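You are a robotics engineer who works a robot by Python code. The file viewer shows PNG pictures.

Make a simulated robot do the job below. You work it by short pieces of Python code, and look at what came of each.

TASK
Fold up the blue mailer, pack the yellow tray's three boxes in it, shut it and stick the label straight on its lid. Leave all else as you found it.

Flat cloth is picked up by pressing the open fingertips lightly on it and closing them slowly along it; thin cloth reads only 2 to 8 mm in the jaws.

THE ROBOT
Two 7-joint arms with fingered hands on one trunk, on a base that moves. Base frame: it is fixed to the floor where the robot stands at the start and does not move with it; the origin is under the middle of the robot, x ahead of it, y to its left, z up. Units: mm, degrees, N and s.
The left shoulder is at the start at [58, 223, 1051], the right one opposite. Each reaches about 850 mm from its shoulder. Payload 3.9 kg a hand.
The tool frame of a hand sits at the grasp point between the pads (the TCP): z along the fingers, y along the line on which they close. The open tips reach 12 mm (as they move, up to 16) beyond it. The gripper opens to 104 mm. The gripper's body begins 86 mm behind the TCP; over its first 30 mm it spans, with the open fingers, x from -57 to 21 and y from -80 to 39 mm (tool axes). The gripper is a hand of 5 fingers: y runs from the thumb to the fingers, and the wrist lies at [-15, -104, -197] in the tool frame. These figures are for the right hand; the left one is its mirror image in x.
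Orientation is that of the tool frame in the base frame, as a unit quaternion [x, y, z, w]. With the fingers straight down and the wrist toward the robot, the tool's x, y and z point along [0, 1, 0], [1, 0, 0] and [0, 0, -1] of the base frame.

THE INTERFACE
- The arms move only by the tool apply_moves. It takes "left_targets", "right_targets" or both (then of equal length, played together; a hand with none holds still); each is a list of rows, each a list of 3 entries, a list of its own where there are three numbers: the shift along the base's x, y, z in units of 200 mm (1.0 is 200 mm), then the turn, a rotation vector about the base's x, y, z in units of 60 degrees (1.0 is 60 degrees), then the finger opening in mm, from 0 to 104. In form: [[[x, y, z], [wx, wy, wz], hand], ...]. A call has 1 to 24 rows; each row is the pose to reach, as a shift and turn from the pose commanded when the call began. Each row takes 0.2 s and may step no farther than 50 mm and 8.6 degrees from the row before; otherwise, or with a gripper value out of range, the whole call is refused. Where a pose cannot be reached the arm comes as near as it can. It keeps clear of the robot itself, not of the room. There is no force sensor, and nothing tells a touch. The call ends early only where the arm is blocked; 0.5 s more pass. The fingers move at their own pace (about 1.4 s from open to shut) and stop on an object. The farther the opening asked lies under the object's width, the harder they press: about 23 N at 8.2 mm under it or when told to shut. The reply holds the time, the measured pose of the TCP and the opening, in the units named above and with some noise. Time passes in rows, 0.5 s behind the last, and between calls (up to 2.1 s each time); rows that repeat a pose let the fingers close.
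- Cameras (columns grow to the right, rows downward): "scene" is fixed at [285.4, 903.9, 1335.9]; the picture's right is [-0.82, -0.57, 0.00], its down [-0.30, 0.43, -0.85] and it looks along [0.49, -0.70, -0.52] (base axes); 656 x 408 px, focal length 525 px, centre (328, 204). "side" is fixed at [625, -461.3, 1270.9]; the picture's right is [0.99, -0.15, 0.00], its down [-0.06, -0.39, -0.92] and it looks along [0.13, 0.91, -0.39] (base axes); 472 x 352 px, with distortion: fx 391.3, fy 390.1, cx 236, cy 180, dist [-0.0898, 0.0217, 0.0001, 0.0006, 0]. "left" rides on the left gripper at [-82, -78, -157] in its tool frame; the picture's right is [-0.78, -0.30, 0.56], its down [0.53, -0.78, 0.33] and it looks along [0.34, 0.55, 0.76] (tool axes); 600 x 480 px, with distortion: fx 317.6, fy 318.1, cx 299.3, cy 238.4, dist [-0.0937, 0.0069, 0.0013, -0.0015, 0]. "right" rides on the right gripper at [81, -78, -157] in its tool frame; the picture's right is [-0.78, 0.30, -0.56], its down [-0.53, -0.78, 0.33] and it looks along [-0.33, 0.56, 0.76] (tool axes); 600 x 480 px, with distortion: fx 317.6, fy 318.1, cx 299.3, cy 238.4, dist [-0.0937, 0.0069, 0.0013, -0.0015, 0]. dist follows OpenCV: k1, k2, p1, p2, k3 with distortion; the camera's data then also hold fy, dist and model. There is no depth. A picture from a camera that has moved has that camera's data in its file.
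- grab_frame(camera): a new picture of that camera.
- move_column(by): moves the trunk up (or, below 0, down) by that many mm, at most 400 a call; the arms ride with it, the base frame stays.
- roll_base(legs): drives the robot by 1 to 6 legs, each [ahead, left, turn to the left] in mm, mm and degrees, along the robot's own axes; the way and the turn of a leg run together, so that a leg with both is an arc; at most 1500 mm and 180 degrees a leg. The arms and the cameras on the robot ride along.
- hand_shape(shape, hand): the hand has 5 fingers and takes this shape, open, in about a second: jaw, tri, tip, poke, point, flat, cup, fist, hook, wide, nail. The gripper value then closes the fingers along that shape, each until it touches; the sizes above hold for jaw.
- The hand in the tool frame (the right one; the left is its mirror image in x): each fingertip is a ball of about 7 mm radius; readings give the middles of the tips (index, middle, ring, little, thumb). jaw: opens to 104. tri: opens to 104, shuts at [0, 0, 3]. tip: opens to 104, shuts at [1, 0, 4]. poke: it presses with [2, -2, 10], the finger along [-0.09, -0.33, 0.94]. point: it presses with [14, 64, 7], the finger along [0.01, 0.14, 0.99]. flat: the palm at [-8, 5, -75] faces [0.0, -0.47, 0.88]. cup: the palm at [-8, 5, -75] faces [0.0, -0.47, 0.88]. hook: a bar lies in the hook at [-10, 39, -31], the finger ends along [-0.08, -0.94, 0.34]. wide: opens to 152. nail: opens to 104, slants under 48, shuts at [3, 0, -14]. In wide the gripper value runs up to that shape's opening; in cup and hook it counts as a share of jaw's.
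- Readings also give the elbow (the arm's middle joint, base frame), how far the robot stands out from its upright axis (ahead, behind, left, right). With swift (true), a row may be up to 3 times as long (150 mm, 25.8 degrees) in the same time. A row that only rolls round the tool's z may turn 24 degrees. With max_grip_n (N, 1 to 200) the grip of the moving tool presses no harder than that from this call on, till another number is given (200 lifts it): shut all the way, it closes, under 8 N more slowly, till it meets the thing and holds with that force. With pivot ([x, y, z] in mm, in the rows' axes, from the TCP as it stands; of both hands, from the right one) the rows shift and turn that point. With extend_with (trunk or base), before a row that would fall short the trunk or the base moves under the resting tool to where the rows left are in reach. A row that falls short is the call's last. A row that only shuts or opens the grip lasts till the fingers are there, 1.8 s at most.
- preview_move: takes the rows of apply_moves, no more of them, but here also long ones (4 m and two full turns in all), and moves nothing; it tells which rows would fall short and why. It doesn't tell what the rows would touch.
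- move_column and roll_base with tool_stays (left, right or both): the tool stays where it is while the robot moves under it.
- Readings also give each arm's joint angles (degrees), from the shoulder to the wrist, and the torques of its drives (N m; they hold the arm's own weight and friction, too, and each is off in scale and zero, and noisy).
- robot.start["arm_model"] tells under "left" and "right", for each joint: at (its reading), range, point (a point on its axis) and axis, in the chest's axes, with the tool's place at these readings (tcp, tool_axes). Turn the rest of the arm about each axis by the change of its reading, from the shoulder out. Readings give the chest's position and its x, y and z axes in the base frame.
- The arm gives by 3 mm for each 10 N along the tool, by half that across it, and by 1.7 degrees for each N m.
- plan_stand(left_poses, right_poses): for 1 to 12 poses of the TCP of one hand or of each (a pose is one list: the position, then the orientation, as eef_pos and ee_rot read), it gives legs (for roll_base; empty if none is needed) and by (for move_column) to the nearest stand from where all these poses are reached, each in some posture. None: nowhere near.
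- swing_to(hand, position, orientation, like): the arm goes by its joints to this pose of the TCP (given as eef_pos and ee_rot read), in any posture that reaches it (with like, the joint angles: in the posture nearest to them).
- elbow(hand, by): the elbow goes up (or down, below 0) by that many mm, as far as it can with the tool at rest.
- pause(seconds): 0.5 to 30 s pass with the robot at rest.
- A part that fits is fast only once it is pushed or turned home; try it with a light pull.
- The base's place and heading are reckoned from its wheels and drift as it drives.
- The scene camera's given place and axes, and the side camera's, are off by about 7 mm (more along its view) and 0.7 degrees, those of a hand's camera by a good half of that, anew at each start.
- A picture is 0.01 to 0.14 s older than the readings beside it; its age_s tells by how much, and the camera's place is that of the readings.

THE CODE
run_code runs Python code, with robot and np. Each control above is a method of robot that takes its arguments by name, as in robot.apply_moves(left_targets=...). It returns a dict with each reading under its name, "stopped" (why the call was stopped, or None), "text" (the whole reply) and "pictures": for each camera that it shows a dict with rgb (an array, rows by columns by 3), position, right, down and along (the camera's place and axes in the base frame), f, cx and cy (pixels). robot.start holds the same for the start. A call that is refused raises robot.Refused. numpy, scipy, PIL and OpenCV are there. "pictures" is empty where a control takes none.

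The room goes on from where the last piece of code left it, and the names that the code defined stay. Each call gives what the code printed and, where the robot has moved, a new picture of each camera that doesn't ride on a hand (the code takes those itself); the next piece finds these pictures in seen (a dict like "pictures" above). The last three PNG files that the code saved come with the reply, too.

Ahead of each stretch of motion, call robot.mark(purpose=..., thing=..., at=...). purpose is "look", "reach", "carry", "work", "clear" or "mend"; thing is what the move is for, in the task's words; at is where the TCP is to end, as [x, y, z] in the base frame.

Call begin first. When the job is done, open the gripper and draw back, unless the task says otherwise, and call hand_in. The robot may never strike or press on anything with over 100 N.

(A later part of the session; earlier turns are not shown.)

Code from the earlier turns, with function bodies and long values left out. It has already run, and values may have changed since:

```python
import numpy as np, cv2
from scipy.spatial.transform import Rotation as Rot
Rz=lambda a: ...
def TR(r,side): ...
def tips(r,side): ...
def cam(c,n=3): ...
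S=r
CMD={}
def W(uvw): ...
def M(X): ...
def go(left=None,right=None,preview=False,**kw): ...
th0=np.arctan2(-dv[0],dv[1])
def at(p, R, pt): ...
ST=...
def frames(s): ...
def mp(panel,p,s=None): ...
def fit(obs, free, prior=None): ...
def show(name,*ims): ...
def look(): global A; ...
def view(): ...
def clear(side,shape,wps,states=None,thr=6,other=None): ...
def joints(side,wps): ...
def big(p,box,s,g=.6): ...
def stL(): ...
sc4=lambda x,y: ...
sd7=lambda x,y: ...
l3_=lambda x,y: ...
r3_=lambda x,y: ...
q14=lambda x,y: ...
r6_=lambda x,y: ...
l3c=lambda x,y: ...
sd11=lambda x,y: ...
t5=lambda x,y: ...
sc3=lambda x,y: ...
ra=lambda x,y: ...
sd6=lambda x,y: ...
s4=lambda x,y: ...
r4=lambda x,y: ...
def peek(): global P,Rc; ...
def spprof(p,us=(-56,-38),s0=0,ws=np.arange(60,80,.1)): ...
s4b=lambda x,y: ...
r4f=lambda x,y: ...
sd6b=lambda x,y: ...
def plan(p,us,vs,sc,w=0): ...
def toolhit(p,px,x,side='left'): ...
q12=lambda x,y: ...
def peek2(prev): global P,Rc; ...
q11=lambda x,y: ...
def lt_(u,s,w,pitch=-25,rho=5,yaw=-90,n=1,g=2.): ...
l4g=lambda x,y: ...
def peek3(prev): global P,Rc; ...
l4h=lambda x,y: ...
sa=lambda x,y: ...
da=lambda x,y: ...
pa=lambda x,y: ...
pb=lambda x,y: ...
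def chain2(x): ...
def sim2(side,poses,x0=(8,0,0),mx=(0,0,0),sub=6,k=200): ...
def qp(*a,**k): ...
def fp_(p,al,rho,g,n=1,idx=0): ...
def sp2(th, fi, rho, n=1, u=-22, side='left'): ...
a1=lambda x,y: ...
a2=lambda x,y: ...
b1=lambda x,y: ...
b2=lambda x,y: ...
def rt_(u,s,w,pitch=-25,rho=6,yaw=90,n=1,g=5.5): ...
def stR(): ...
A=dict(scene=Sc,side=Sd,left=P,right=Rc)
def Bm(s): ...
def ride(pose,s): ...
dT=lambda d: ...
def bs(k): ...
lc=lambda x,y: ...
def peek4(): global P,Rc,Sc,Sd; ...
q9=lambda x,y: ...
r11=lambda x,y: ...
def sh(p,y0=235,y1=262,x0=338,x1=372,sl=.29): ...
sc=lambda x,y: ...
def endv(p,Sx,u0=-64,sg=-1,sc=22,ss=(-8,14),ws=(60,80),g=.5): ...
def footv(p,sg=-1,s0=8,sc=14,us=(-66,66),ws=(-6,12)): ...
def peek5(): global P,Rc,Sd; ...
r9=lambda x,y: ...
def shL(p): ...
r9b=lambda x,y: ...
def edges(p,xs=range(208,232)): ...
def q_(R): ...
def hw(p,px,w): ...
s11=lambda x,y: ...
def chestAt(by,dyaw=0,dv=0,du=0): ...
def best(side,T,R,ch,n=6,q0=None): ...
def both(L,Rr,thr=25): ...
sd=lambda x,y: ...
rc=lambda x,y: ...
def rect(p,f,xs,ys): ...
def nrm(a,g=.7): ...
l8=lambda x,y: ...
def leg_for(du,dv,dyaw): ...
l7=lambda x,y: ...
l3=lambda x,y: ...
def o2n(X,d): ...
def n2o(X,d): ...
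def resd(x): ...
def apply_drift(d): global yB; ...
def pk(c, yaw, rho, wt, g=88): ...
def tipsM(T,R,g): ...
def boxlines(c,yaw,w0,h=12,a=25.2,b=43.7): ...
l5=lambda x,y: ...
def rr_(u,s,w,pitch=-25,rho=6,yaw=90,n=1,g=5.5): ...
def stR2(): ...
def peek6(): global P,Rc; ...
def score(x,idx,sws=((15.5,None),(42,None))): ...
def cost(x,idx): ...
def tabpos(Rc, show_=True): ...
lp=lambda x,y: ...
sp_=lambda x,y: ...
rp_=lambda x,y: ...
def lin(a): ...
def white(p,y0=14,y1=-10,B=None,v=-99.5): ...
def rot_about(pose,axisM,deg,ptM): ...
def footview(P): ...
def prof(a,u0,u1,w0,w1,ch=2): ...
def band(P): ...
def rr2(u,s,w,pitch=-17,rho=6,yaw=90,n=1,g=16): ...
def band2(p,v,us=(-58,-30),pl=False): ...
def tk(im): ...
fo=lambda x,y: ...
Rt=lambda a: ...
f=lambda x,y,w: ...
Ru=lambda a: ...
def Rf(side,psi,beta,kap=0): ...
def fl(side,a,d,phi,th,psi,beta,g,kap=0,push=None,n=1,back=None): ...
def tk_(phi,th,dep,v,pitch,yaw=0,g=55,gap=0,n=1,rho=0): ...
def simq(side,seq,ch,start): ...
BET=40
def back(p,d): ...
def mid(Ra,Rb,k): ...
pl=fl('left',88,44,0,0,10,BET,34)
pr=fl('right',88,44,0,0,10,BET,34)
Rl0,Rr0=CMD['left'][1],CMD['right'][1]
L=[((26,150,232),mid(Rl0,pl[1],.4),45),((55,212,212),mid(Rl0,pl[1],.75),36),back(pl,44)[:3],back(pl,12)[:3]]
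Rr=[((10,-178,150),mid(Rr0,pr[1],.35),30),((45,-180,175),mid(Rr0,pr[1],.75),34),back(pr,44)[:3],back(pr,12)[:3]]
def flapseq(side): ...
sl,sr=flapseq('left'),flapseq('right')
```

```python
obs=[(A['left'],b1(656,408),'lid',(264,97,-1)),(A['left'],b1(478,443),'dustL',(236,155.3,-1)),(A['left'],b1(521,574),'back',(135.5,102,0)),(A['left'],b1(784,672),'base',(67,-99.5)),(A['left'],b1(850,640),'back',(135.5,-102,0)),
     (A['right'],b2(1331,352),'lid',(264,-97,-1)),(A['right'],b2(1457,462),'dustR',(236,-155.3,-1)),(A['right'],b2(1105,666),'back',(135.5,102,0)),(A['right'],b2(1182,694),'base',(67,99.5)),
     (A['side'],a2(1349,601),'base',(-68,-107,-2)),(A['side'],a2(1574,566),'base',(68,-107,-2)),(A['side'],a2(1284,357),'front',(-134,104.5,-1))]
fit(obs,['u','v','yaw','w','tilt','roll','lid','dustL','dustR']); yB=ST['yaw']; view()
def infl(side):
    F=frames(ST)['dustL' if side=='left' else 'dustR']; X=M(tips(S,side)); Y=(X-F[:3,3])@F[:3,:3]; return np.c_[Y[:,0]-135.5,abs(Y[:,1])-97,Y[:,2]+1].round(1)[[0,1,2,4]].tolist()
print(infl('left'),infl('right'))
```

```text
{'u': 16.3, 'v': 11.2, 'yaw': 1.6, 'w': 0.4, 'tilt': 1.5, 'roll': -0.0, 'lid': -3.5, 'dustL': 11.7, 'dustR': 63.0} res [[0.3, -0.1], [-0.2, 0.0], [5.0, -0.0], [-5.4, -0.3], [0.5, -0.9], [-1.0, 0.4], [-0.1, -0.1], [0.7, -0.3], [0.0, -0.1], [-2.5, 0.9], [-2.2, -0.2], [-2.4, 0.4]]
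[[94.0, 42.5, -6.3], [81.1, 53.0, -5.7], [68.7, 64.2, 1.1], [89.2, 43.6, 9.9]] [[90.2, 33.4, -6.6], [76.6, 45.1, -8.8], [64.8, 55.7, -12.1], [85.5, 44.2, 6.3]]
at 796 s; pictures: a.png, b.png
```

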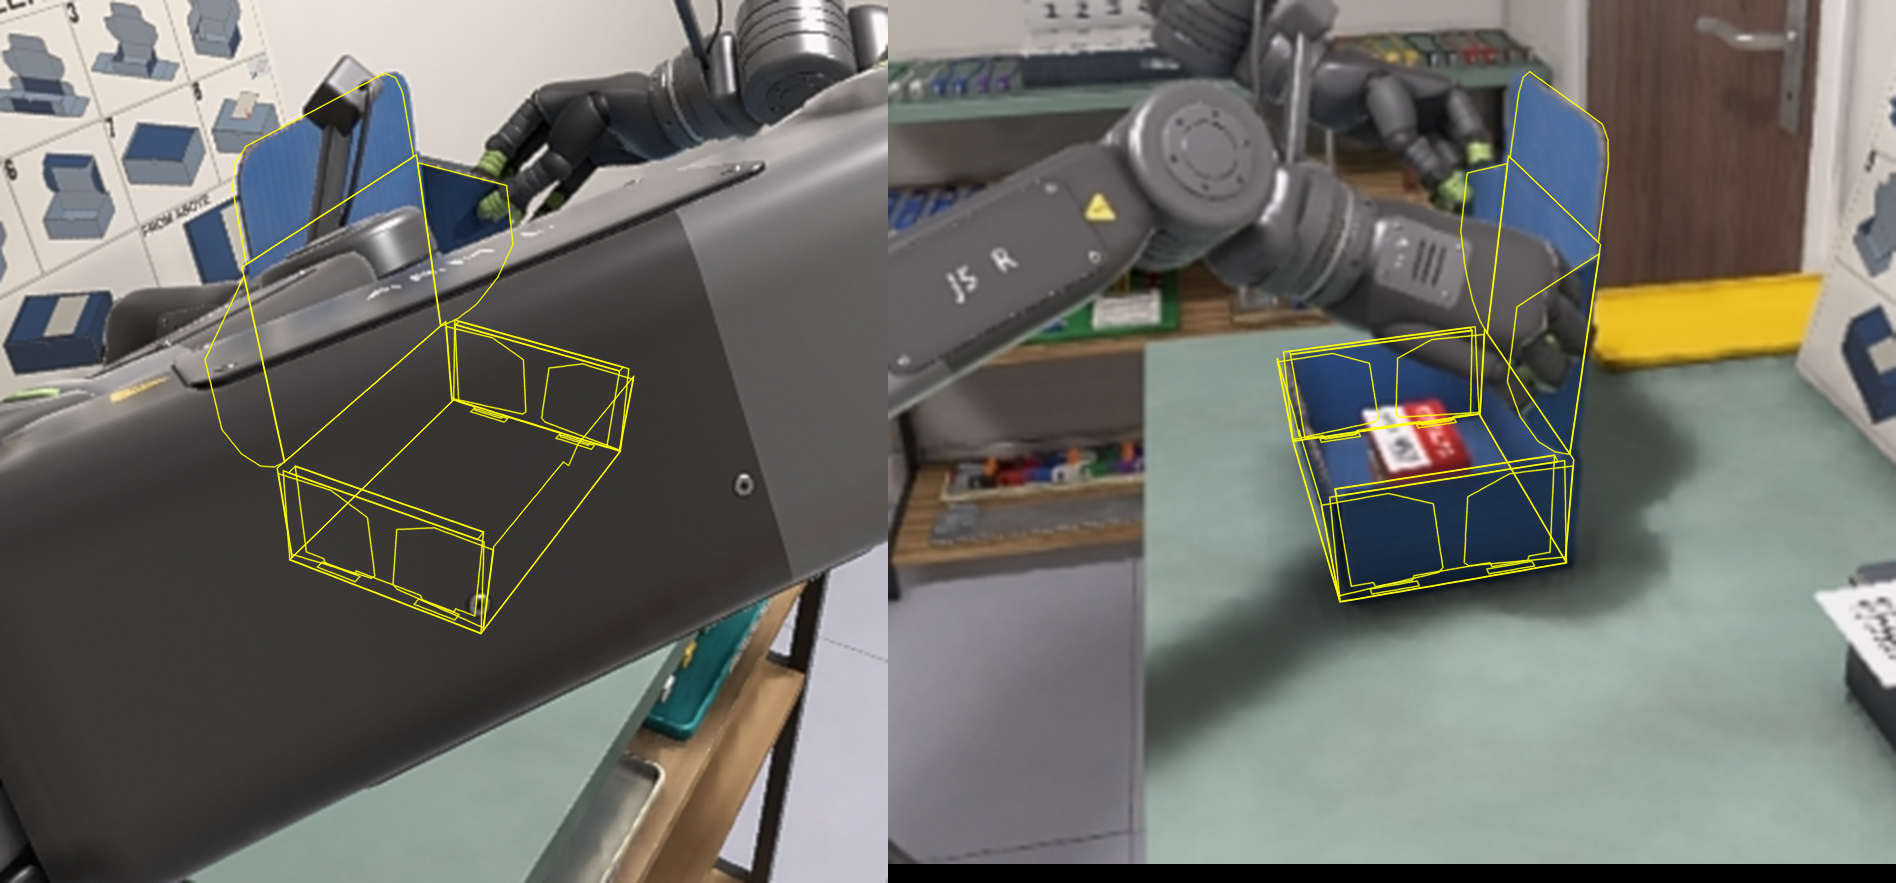

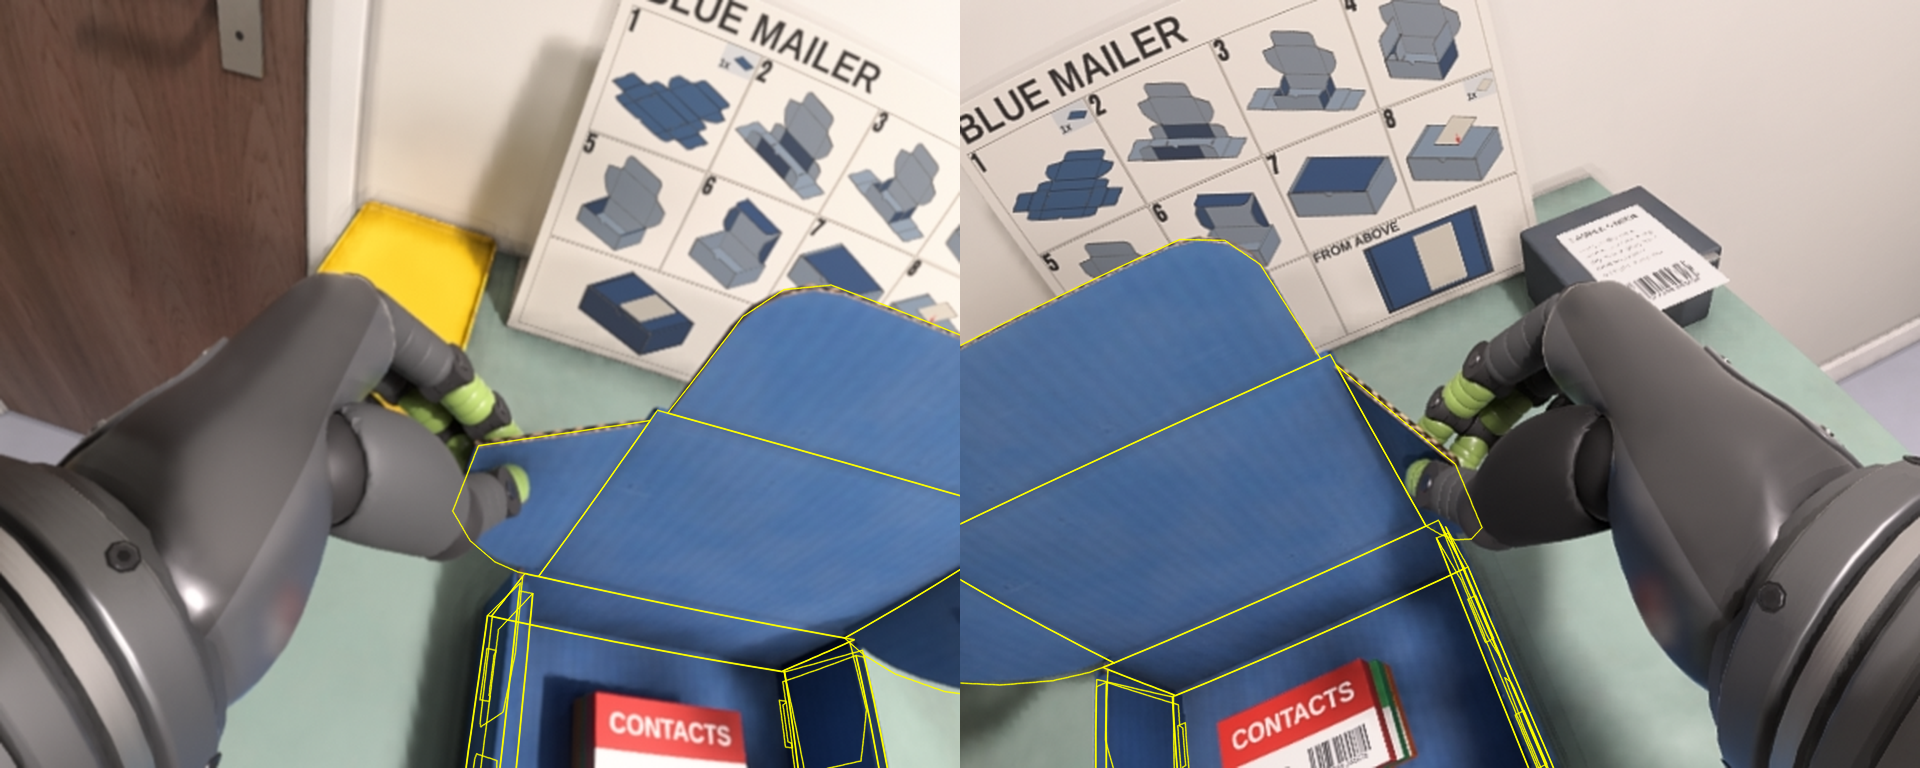

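```python
def hingeL(side,s=None):
    s=s or ST; sg=1 if side=='left' else -1; p0=mp('lid',(135.5,sg*97,-1),s); p1=mp('lid',(264,sg*97,-1),s); return p0,sg*(p1-p0)/np.linalg.norm(p1-p0)
def swingF(side,dphis,kr,dz=0,g=0,n=1):
    p0,ax=hingeL(side); Ta=M(TR(S,side)[0]); Tc=M(CMD[side][0]); o=[]
    for d in dphis:
        k=d/dphis[-1]; T=p0+Rot.from_rotvec(ax*np.radians(d)).apply(Ta-p0)+(Tc-Ta)*(1-k)+[0,0,dz]
        R=Rot.from_rotvec(Rz(th0)@ax*np.radians(d*kr)).as_matrix()@CMD[side][1]; o.append((T,R,g,n))
    return o
L=[(M(CMD['left'][0])+[0,0,-3],None,0,2)]+swingF('left',[12,24,36,48],.40,dz=-4,n=2)
print([l[0].round(1) for l in L]); go(left=L,preview=True); joints('left',L)
```

```text
[array([ 85.6, 151.4, 156.8]), array([ 76.5, 148.8, 157.4]), array([ 68.4, 144.4, 158.8]), array([ 61.6, 138.3, 160.1]), array([ 56.3, 131.1, 161.2])]
10 rows: every row is in reach
left fingertips at the last pose, as now bent (base frame): [[721.0, 460.0, 986.0], [713.0, 468.0, 974.0], [700.0, 474.0, 963.0], [684.0, 486.0, 960.0], [707.0, 452.0, 983.0]]
0 [-6, 46, -1, 130, 12, -63, 105] 0.0 [-249.  482.  184.]
1 [-6, 31, 7, 130, 13, -66, 88] 0.0 [-282.  424.  131.]
2 [-5, 25, 8, 131, 9, -70, 84] 0.0 [-294.  395.  114.]
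3 [-4, 21, 7, 133, 5, -72, 84] 0.0 [-300.  379.  107.]
4 [-4, 19, 6, 134, 0, -74, 85] 0.0 [-305.  365.  101.]
5 [-4, 16, 4, 135, -4, -76, 85] 0.0 [-309.  352.   97.]
6 [-3, 14, 3, 135, -9, -78, 86] 0.0 [-312.  338.   93.]
7 [-2, 12, 1, 136, -14, -80, 86] 0.0 [-316.  324.   90.]
8 [-2, 9, -1, 136, -18, -81, 87] 0.0 [-318.  310.   87.]
9 [-1, 7, -3, 136, -23, -83, 88] 0.0 [-321.  296.   85.]
at 796 s; pictures: scene, side
```

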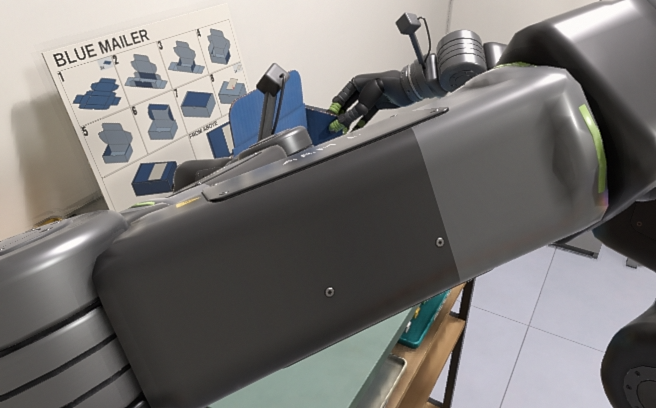

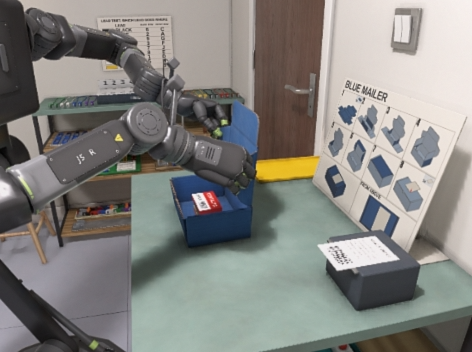

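```python
robot.mark(purpose='work',thing='blue mailer, left dust flap',at=W(L[-1][0]).tolist())
r=go(left=L[:3],max_grip_n=16)
ST['dustL']=36; look()
```

```text
left tcp [ 67.37 147.78 160.01] err [-1.    3.43  1.19] 0.4deg g 2.6 q [ 34.  72. -60. 136.   3. -78. 152.] tq [10.47, 5.75, 6.86, 4.21, -1.03, 1.32, -0.13]
   tips [[76.2, 145.7, 163.9], [69.9, 156.1, 150.4], [59.6, 164.8, 138.8], [48.1, 179.3, 136.5], [63.9, 142.4, 159.1]]
right tcp [  64.85 -106.03  160.51] err [-0.12 -2.28  0.71] 0.5deg g 0.6 q [ 53.  21. -64.  95.  25. -50.  99.] tq [15.1, -3.82, 4.73, 7.35, 0.12, 1.6, 0.06]
   tips [[77.5, -106.1, 162.7], [67.7, -114.5, 147.8], [57.4, -121.8, 139.7], [46.7, -139.0, 135.9], [61.5, -99.4, 158.8]]
  >> left joints allow a turn about the tool's z of: [100.0, -70.0]
at 797 s; pictures: scene, side, a.png, b.png
```

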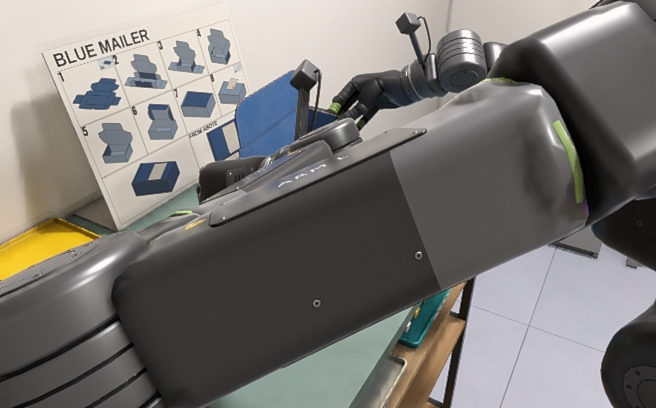

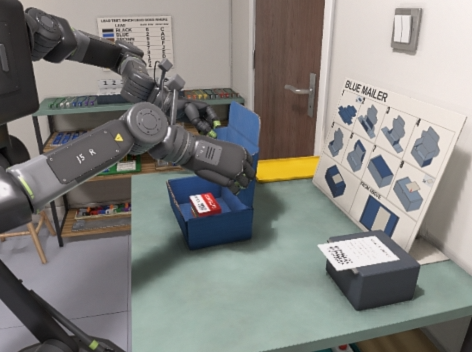

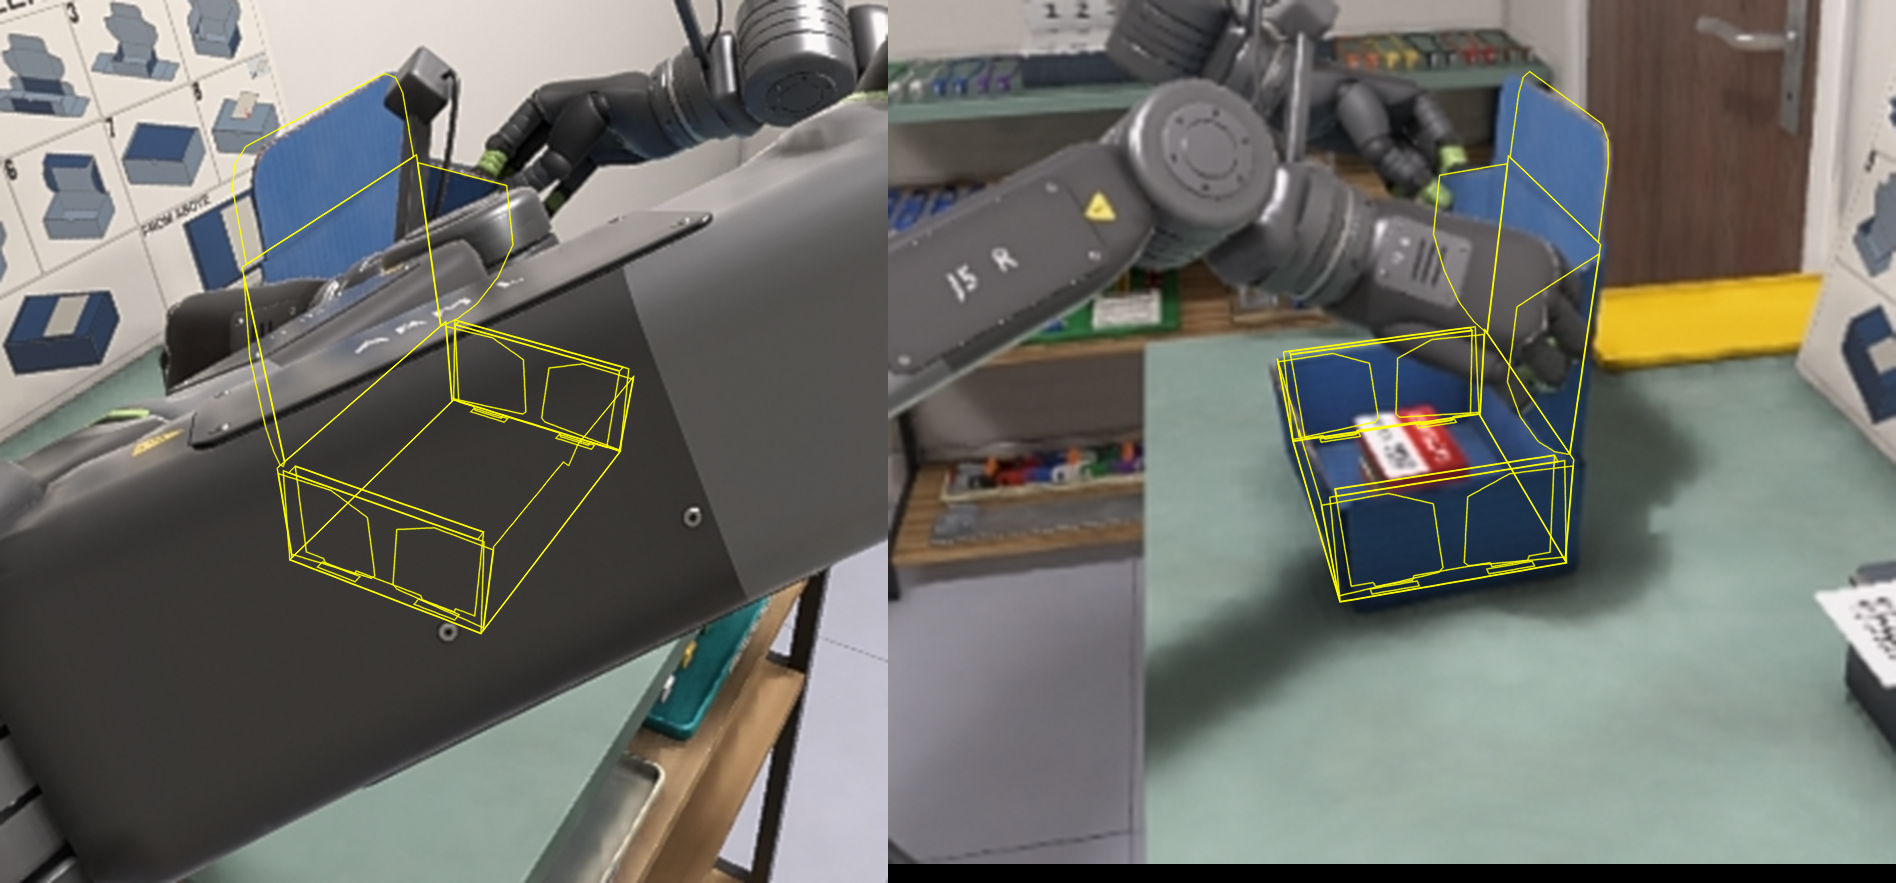

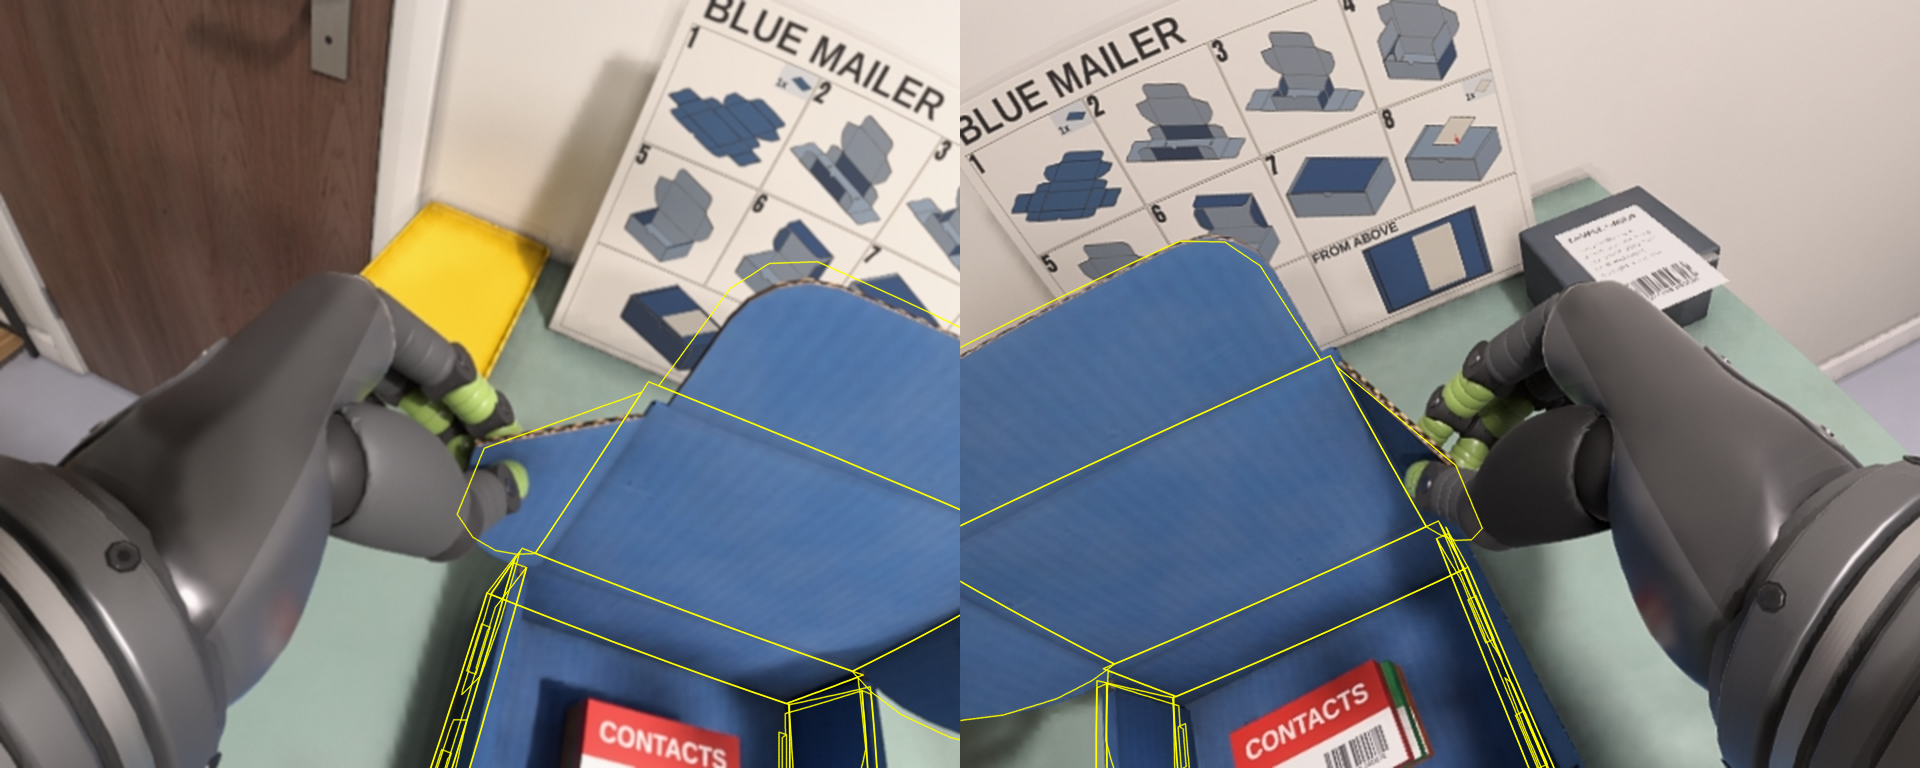

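```python
obs=[(A['left'],b1(654,401),'lid',(264,97,-1)),(A['left'],b1(476,439),'dustL',(236,155.3,-1)),
     (A['right'],b2(1334,347),'lid',(264,-97,-1)),(A['right'],b2(1457,462),'dustR',(236,-155.3,-1)),(A['right'],b2(1106,671),'back',(135.5,102,0)),
     (A['side'],a2(1354-8,609),'base',(-68,-107,-2)),(A['side'],a2(1578-8,571-2),'base',(68,-107,-2)),(A['side'],a2(1273-8,367),'front',(-134,104.5,-1))]
fit(obs,['u','v','yaw','tilt','roll','lid','dustL','dustR']); yB=ST['yaw']; view()
print(infl('left'),infl('right'))
show('l.png',big(A['left'],(280,320,380,400),9,.7),big(A['right'],(40,390,140,470),9,.7))
```

```text
{'u': 16.5, 'v': 5.0, 'yaw': 4.7, 'tilt': 1.5, 'roll': 0.3, 'lid': -1.9, 'dustL': 21.0, 'dustR': 68.6} res [[0.1, -1.9], [-0.2, 0.0], [0.2, 1.2], [0.3, 0.3], [2.3, 2.3], [1.9, 1.0], [1.7, -0.7], [1.1, -0.7]]
[[93.2, 40.2, -3.2], [79.2, 51.8, -3.3], [66.7, 63.6, 1.2], [87.2, 42.4, 8.8]] [[91.2, 34.4, -4.9], [75.4, 45.5, -8.7], [66.3, 57.1, -11.0], [85.7, 45.4, 8.0]]
at 797 s; pictures: a.png, b.png, l.png
```

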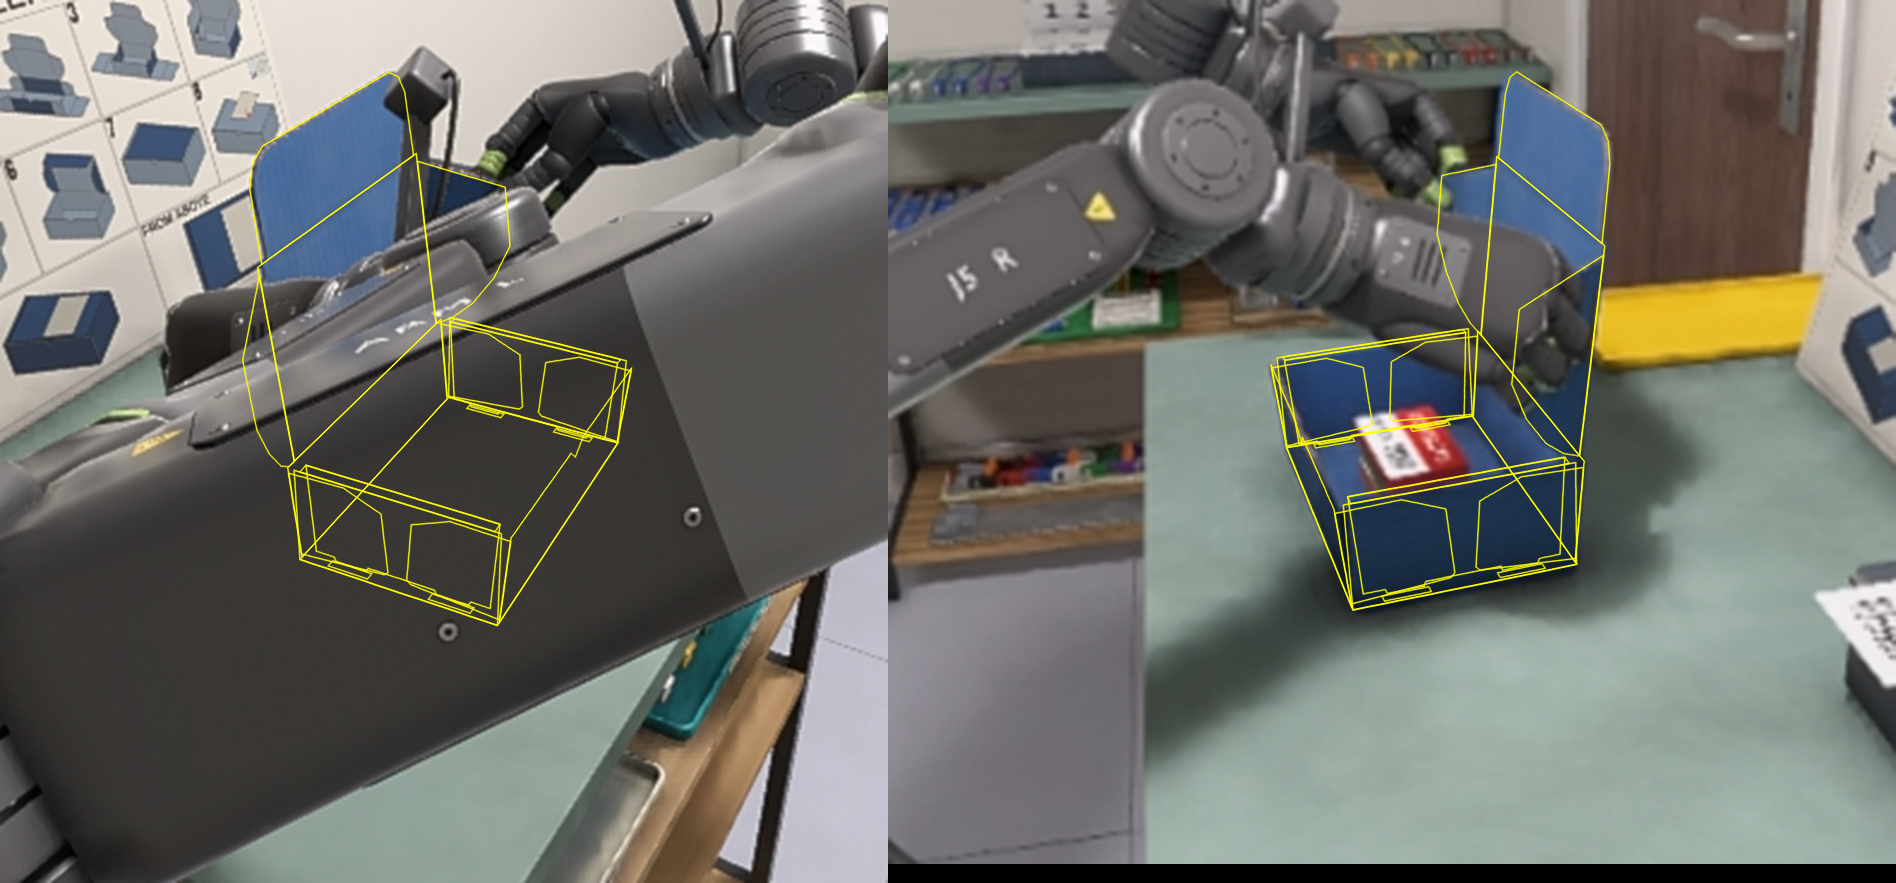

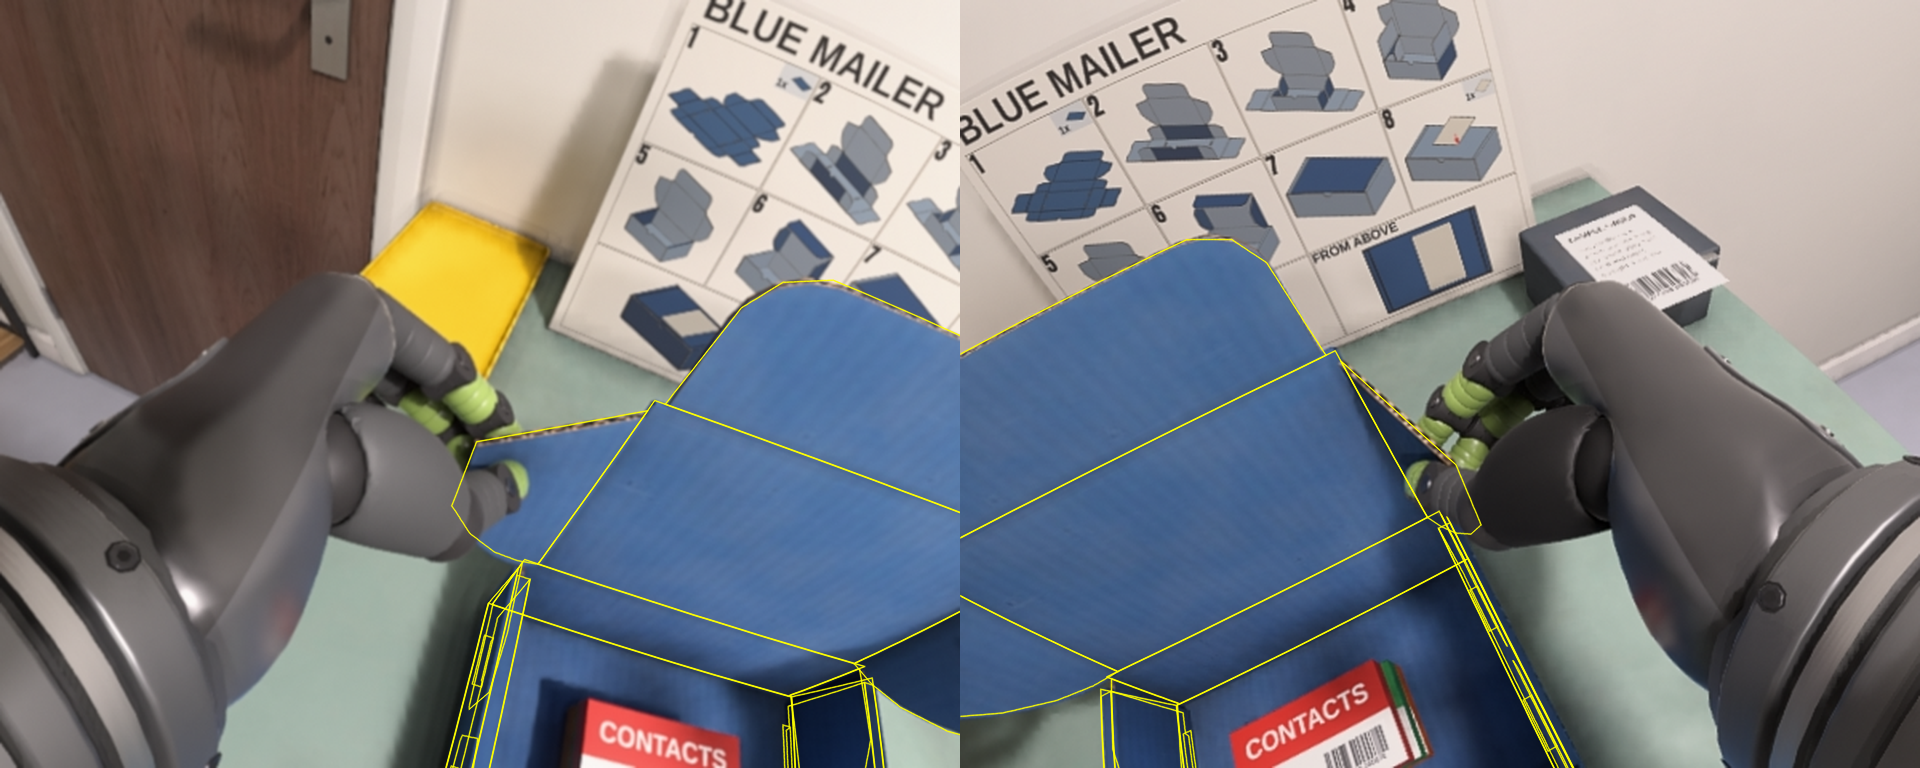

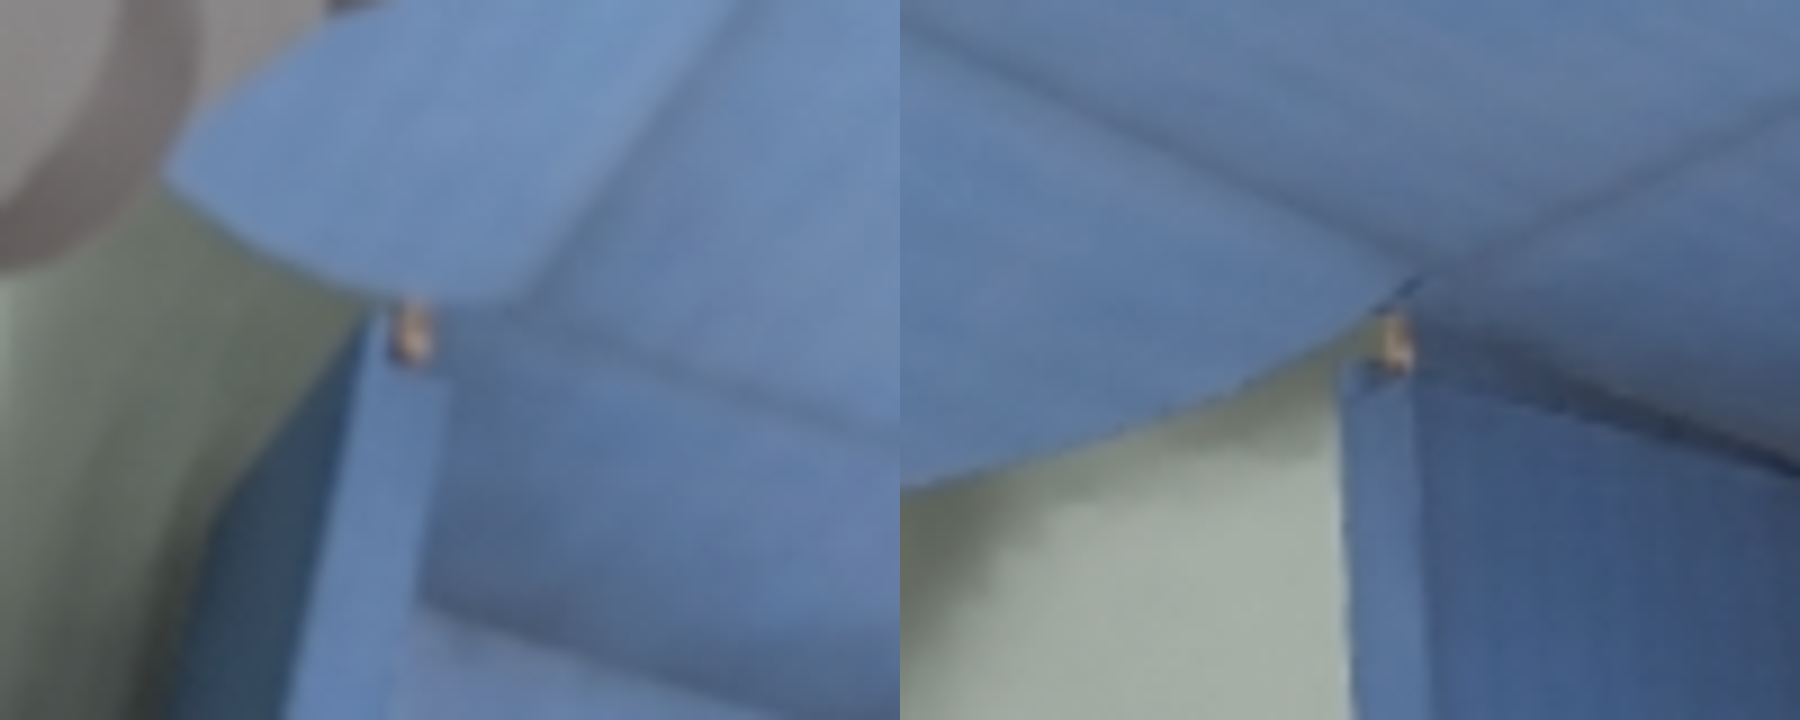

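```python
def ride2(side,s1,rigid,kr=0):
    k='dustL' if side=='left' else 'dustR'; F0=frames(ST); F1=frames(s1); Ta=M(TR(S,side)[0]); Tc=M(CMD[side][0]); Rc_=CMD[side][1]
    pt=np.array([0,0,3.]); pin_=Ta+Rz(th0).T@Rc_@pt; D=F1[k]@np.linalg.inv(F0[k]); p1=(D@np.r_[pin_,1])[:3]
    Dr=D[:3,:3] if rigid else (F1['lid']@np.linalg.inv(F0['lid']))[:3,:3]
    R=Rz(th0)@Dr@Rz(th0).T@Rc_; return at(p1,R,pt)+(Tc-Ta),R
tgt=dict(u=22,v=16,yaw=-7,dustL=56,dustR=60)
Ls=[];Rs=[]
for k in (.25,.5,.75,1):
    s1=dict(ST,**{n:ST[n]+(v-ST[n])*k for n,v in tgt.items()})
    Ls.append(ride2('left',s1,True)+(0,2)); Rs.append(ride2('right',s1,False)+(0,2))
print([l[0].round() for l in Ls],[l[0].round() for l in Rs]); go(left=Ls,right=Rs,preview=True); both(Ls,Rs); joints('left',Ls[-1:])
```

```text
[array([ 71., 141., 159.]), array([ 74., 137., 160.]), array([ 76., 132., 160.]), array([ 79., 126., 161.])] [array([  61., -105.,  160.]), array([  57., -106.,  160.]), array([  53., -106.,  160.]), array([  49., -106.,  160.])]
8 rows: every row is in reach
left fingertips at the last pose, as now bent (base frame): [[743.0, 459.0, 987.0], [733.0, 465.0, 974.0], [720.0, 469.0, 964.0], [702.0, 477.0, 961.0], [733.0, 450.0, 982.0]]
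right fingertips at the last pose, as now bent (base frame): [[736.0, 220.0, 984.0], [726.0, 214.0, 970.0], [714.0, 207.0, 961.0], [702.0, 191.0, 957.0], [721.0, 229.0, 981.0]]
[(205, 'cam', 'cam'), (194, 'cam', 'cam'), (183, 'cam', 'cam'), (172, 'cam', 'cam'), (161, 'cam', 'cam'), (150, 'cam', 'cam'), (139, 'cam', 'cam'), (128, 'cam', 'cam')]
0 [0, 18, -4, 134, -16, -83, 95] 0.0 [-289.  347.   99.]
1 [3, 4, -4, 131, -30, -84, 89] 0.0 [-309.  271.   86.]
2 [6, -1, -7, 127, -42, -87, 93] 0.0 [-305.  238.   87.]
at 797 s; pictures: scene, side
```

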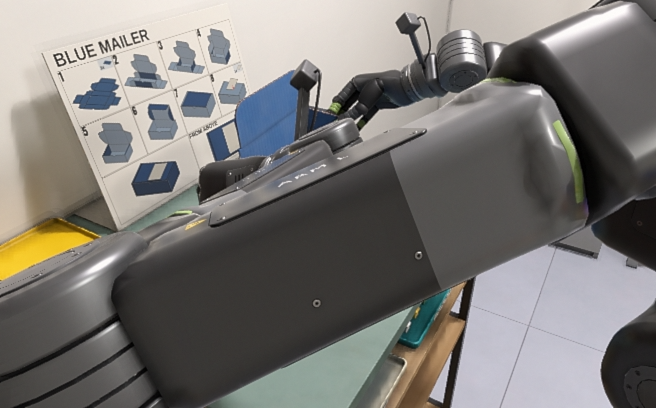

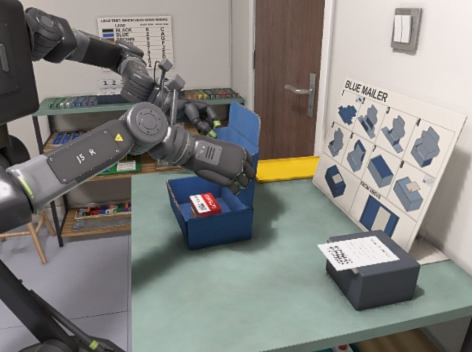

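```python
robot.mark(purpose='work',thing='blue mailer, dust flaps',at=W(Ls[-1][0]).tolist())
r=go(left=[(l[0]+[0,0,1],)+l[1:] for l in Ls],right=Rs,max_grip_n=8)
ST.update(tgt); yB=ST['yaw']; look(); print(infl('left'),infl('right'))
```

```text
left tcp [ 80.07 128.43 161.51] err [ 0.8   2.05 -0.25] 0.4deg g 1.9 q [  41.   50.  -61.  128.   -1. -113.  152.] tq [13.17, 3.82, 6.15, 4.25, -0.79, 0.8, -0.17]
   tips [[88.9, 130.6, 162.8], [79.8, 137.0, 151.2], [65.7, 140.0, 142.0], [49.8, 151.1, 139.4], [78.2, 121.9, 159.7]]
right tcp [  48.75 -108.87  161.21] err [-0.18 -2.47  1.7 ] 0.4deg g 0.7 q [ 49.  18. -63. 102.  10. -64. 112.] tq [14.91, -2.23, 4.92, 5.74, -0.38, 1.23, 0.11]
   tips [[60.1, -111.3, 163.9], [49.1, -116.7, 150.7], [38.3, -122.7, 140.3], [24.2, -137.3, 136.5], [45.5, -102.3, 159.2]]
  >> left joints allow a turn about the tool's z of: [150.0, -10.0]
  >> right joints allow a turn about the tool's z of: [120.0, -360.0]
[[90.4, 38.4, -4.0], [77.8, 48.4, -3.5], [67.2, 60.2, 2.9], [86.3, 40.4, 9.4]] [[92.6, 36.5, -5.6], [78.5, 47.6, -7.0], [67.2, 59.0, -8.8], [86.3, 45.9, 8.1]]
at 800 s; pictures: scene, side, a.png, b.png
```

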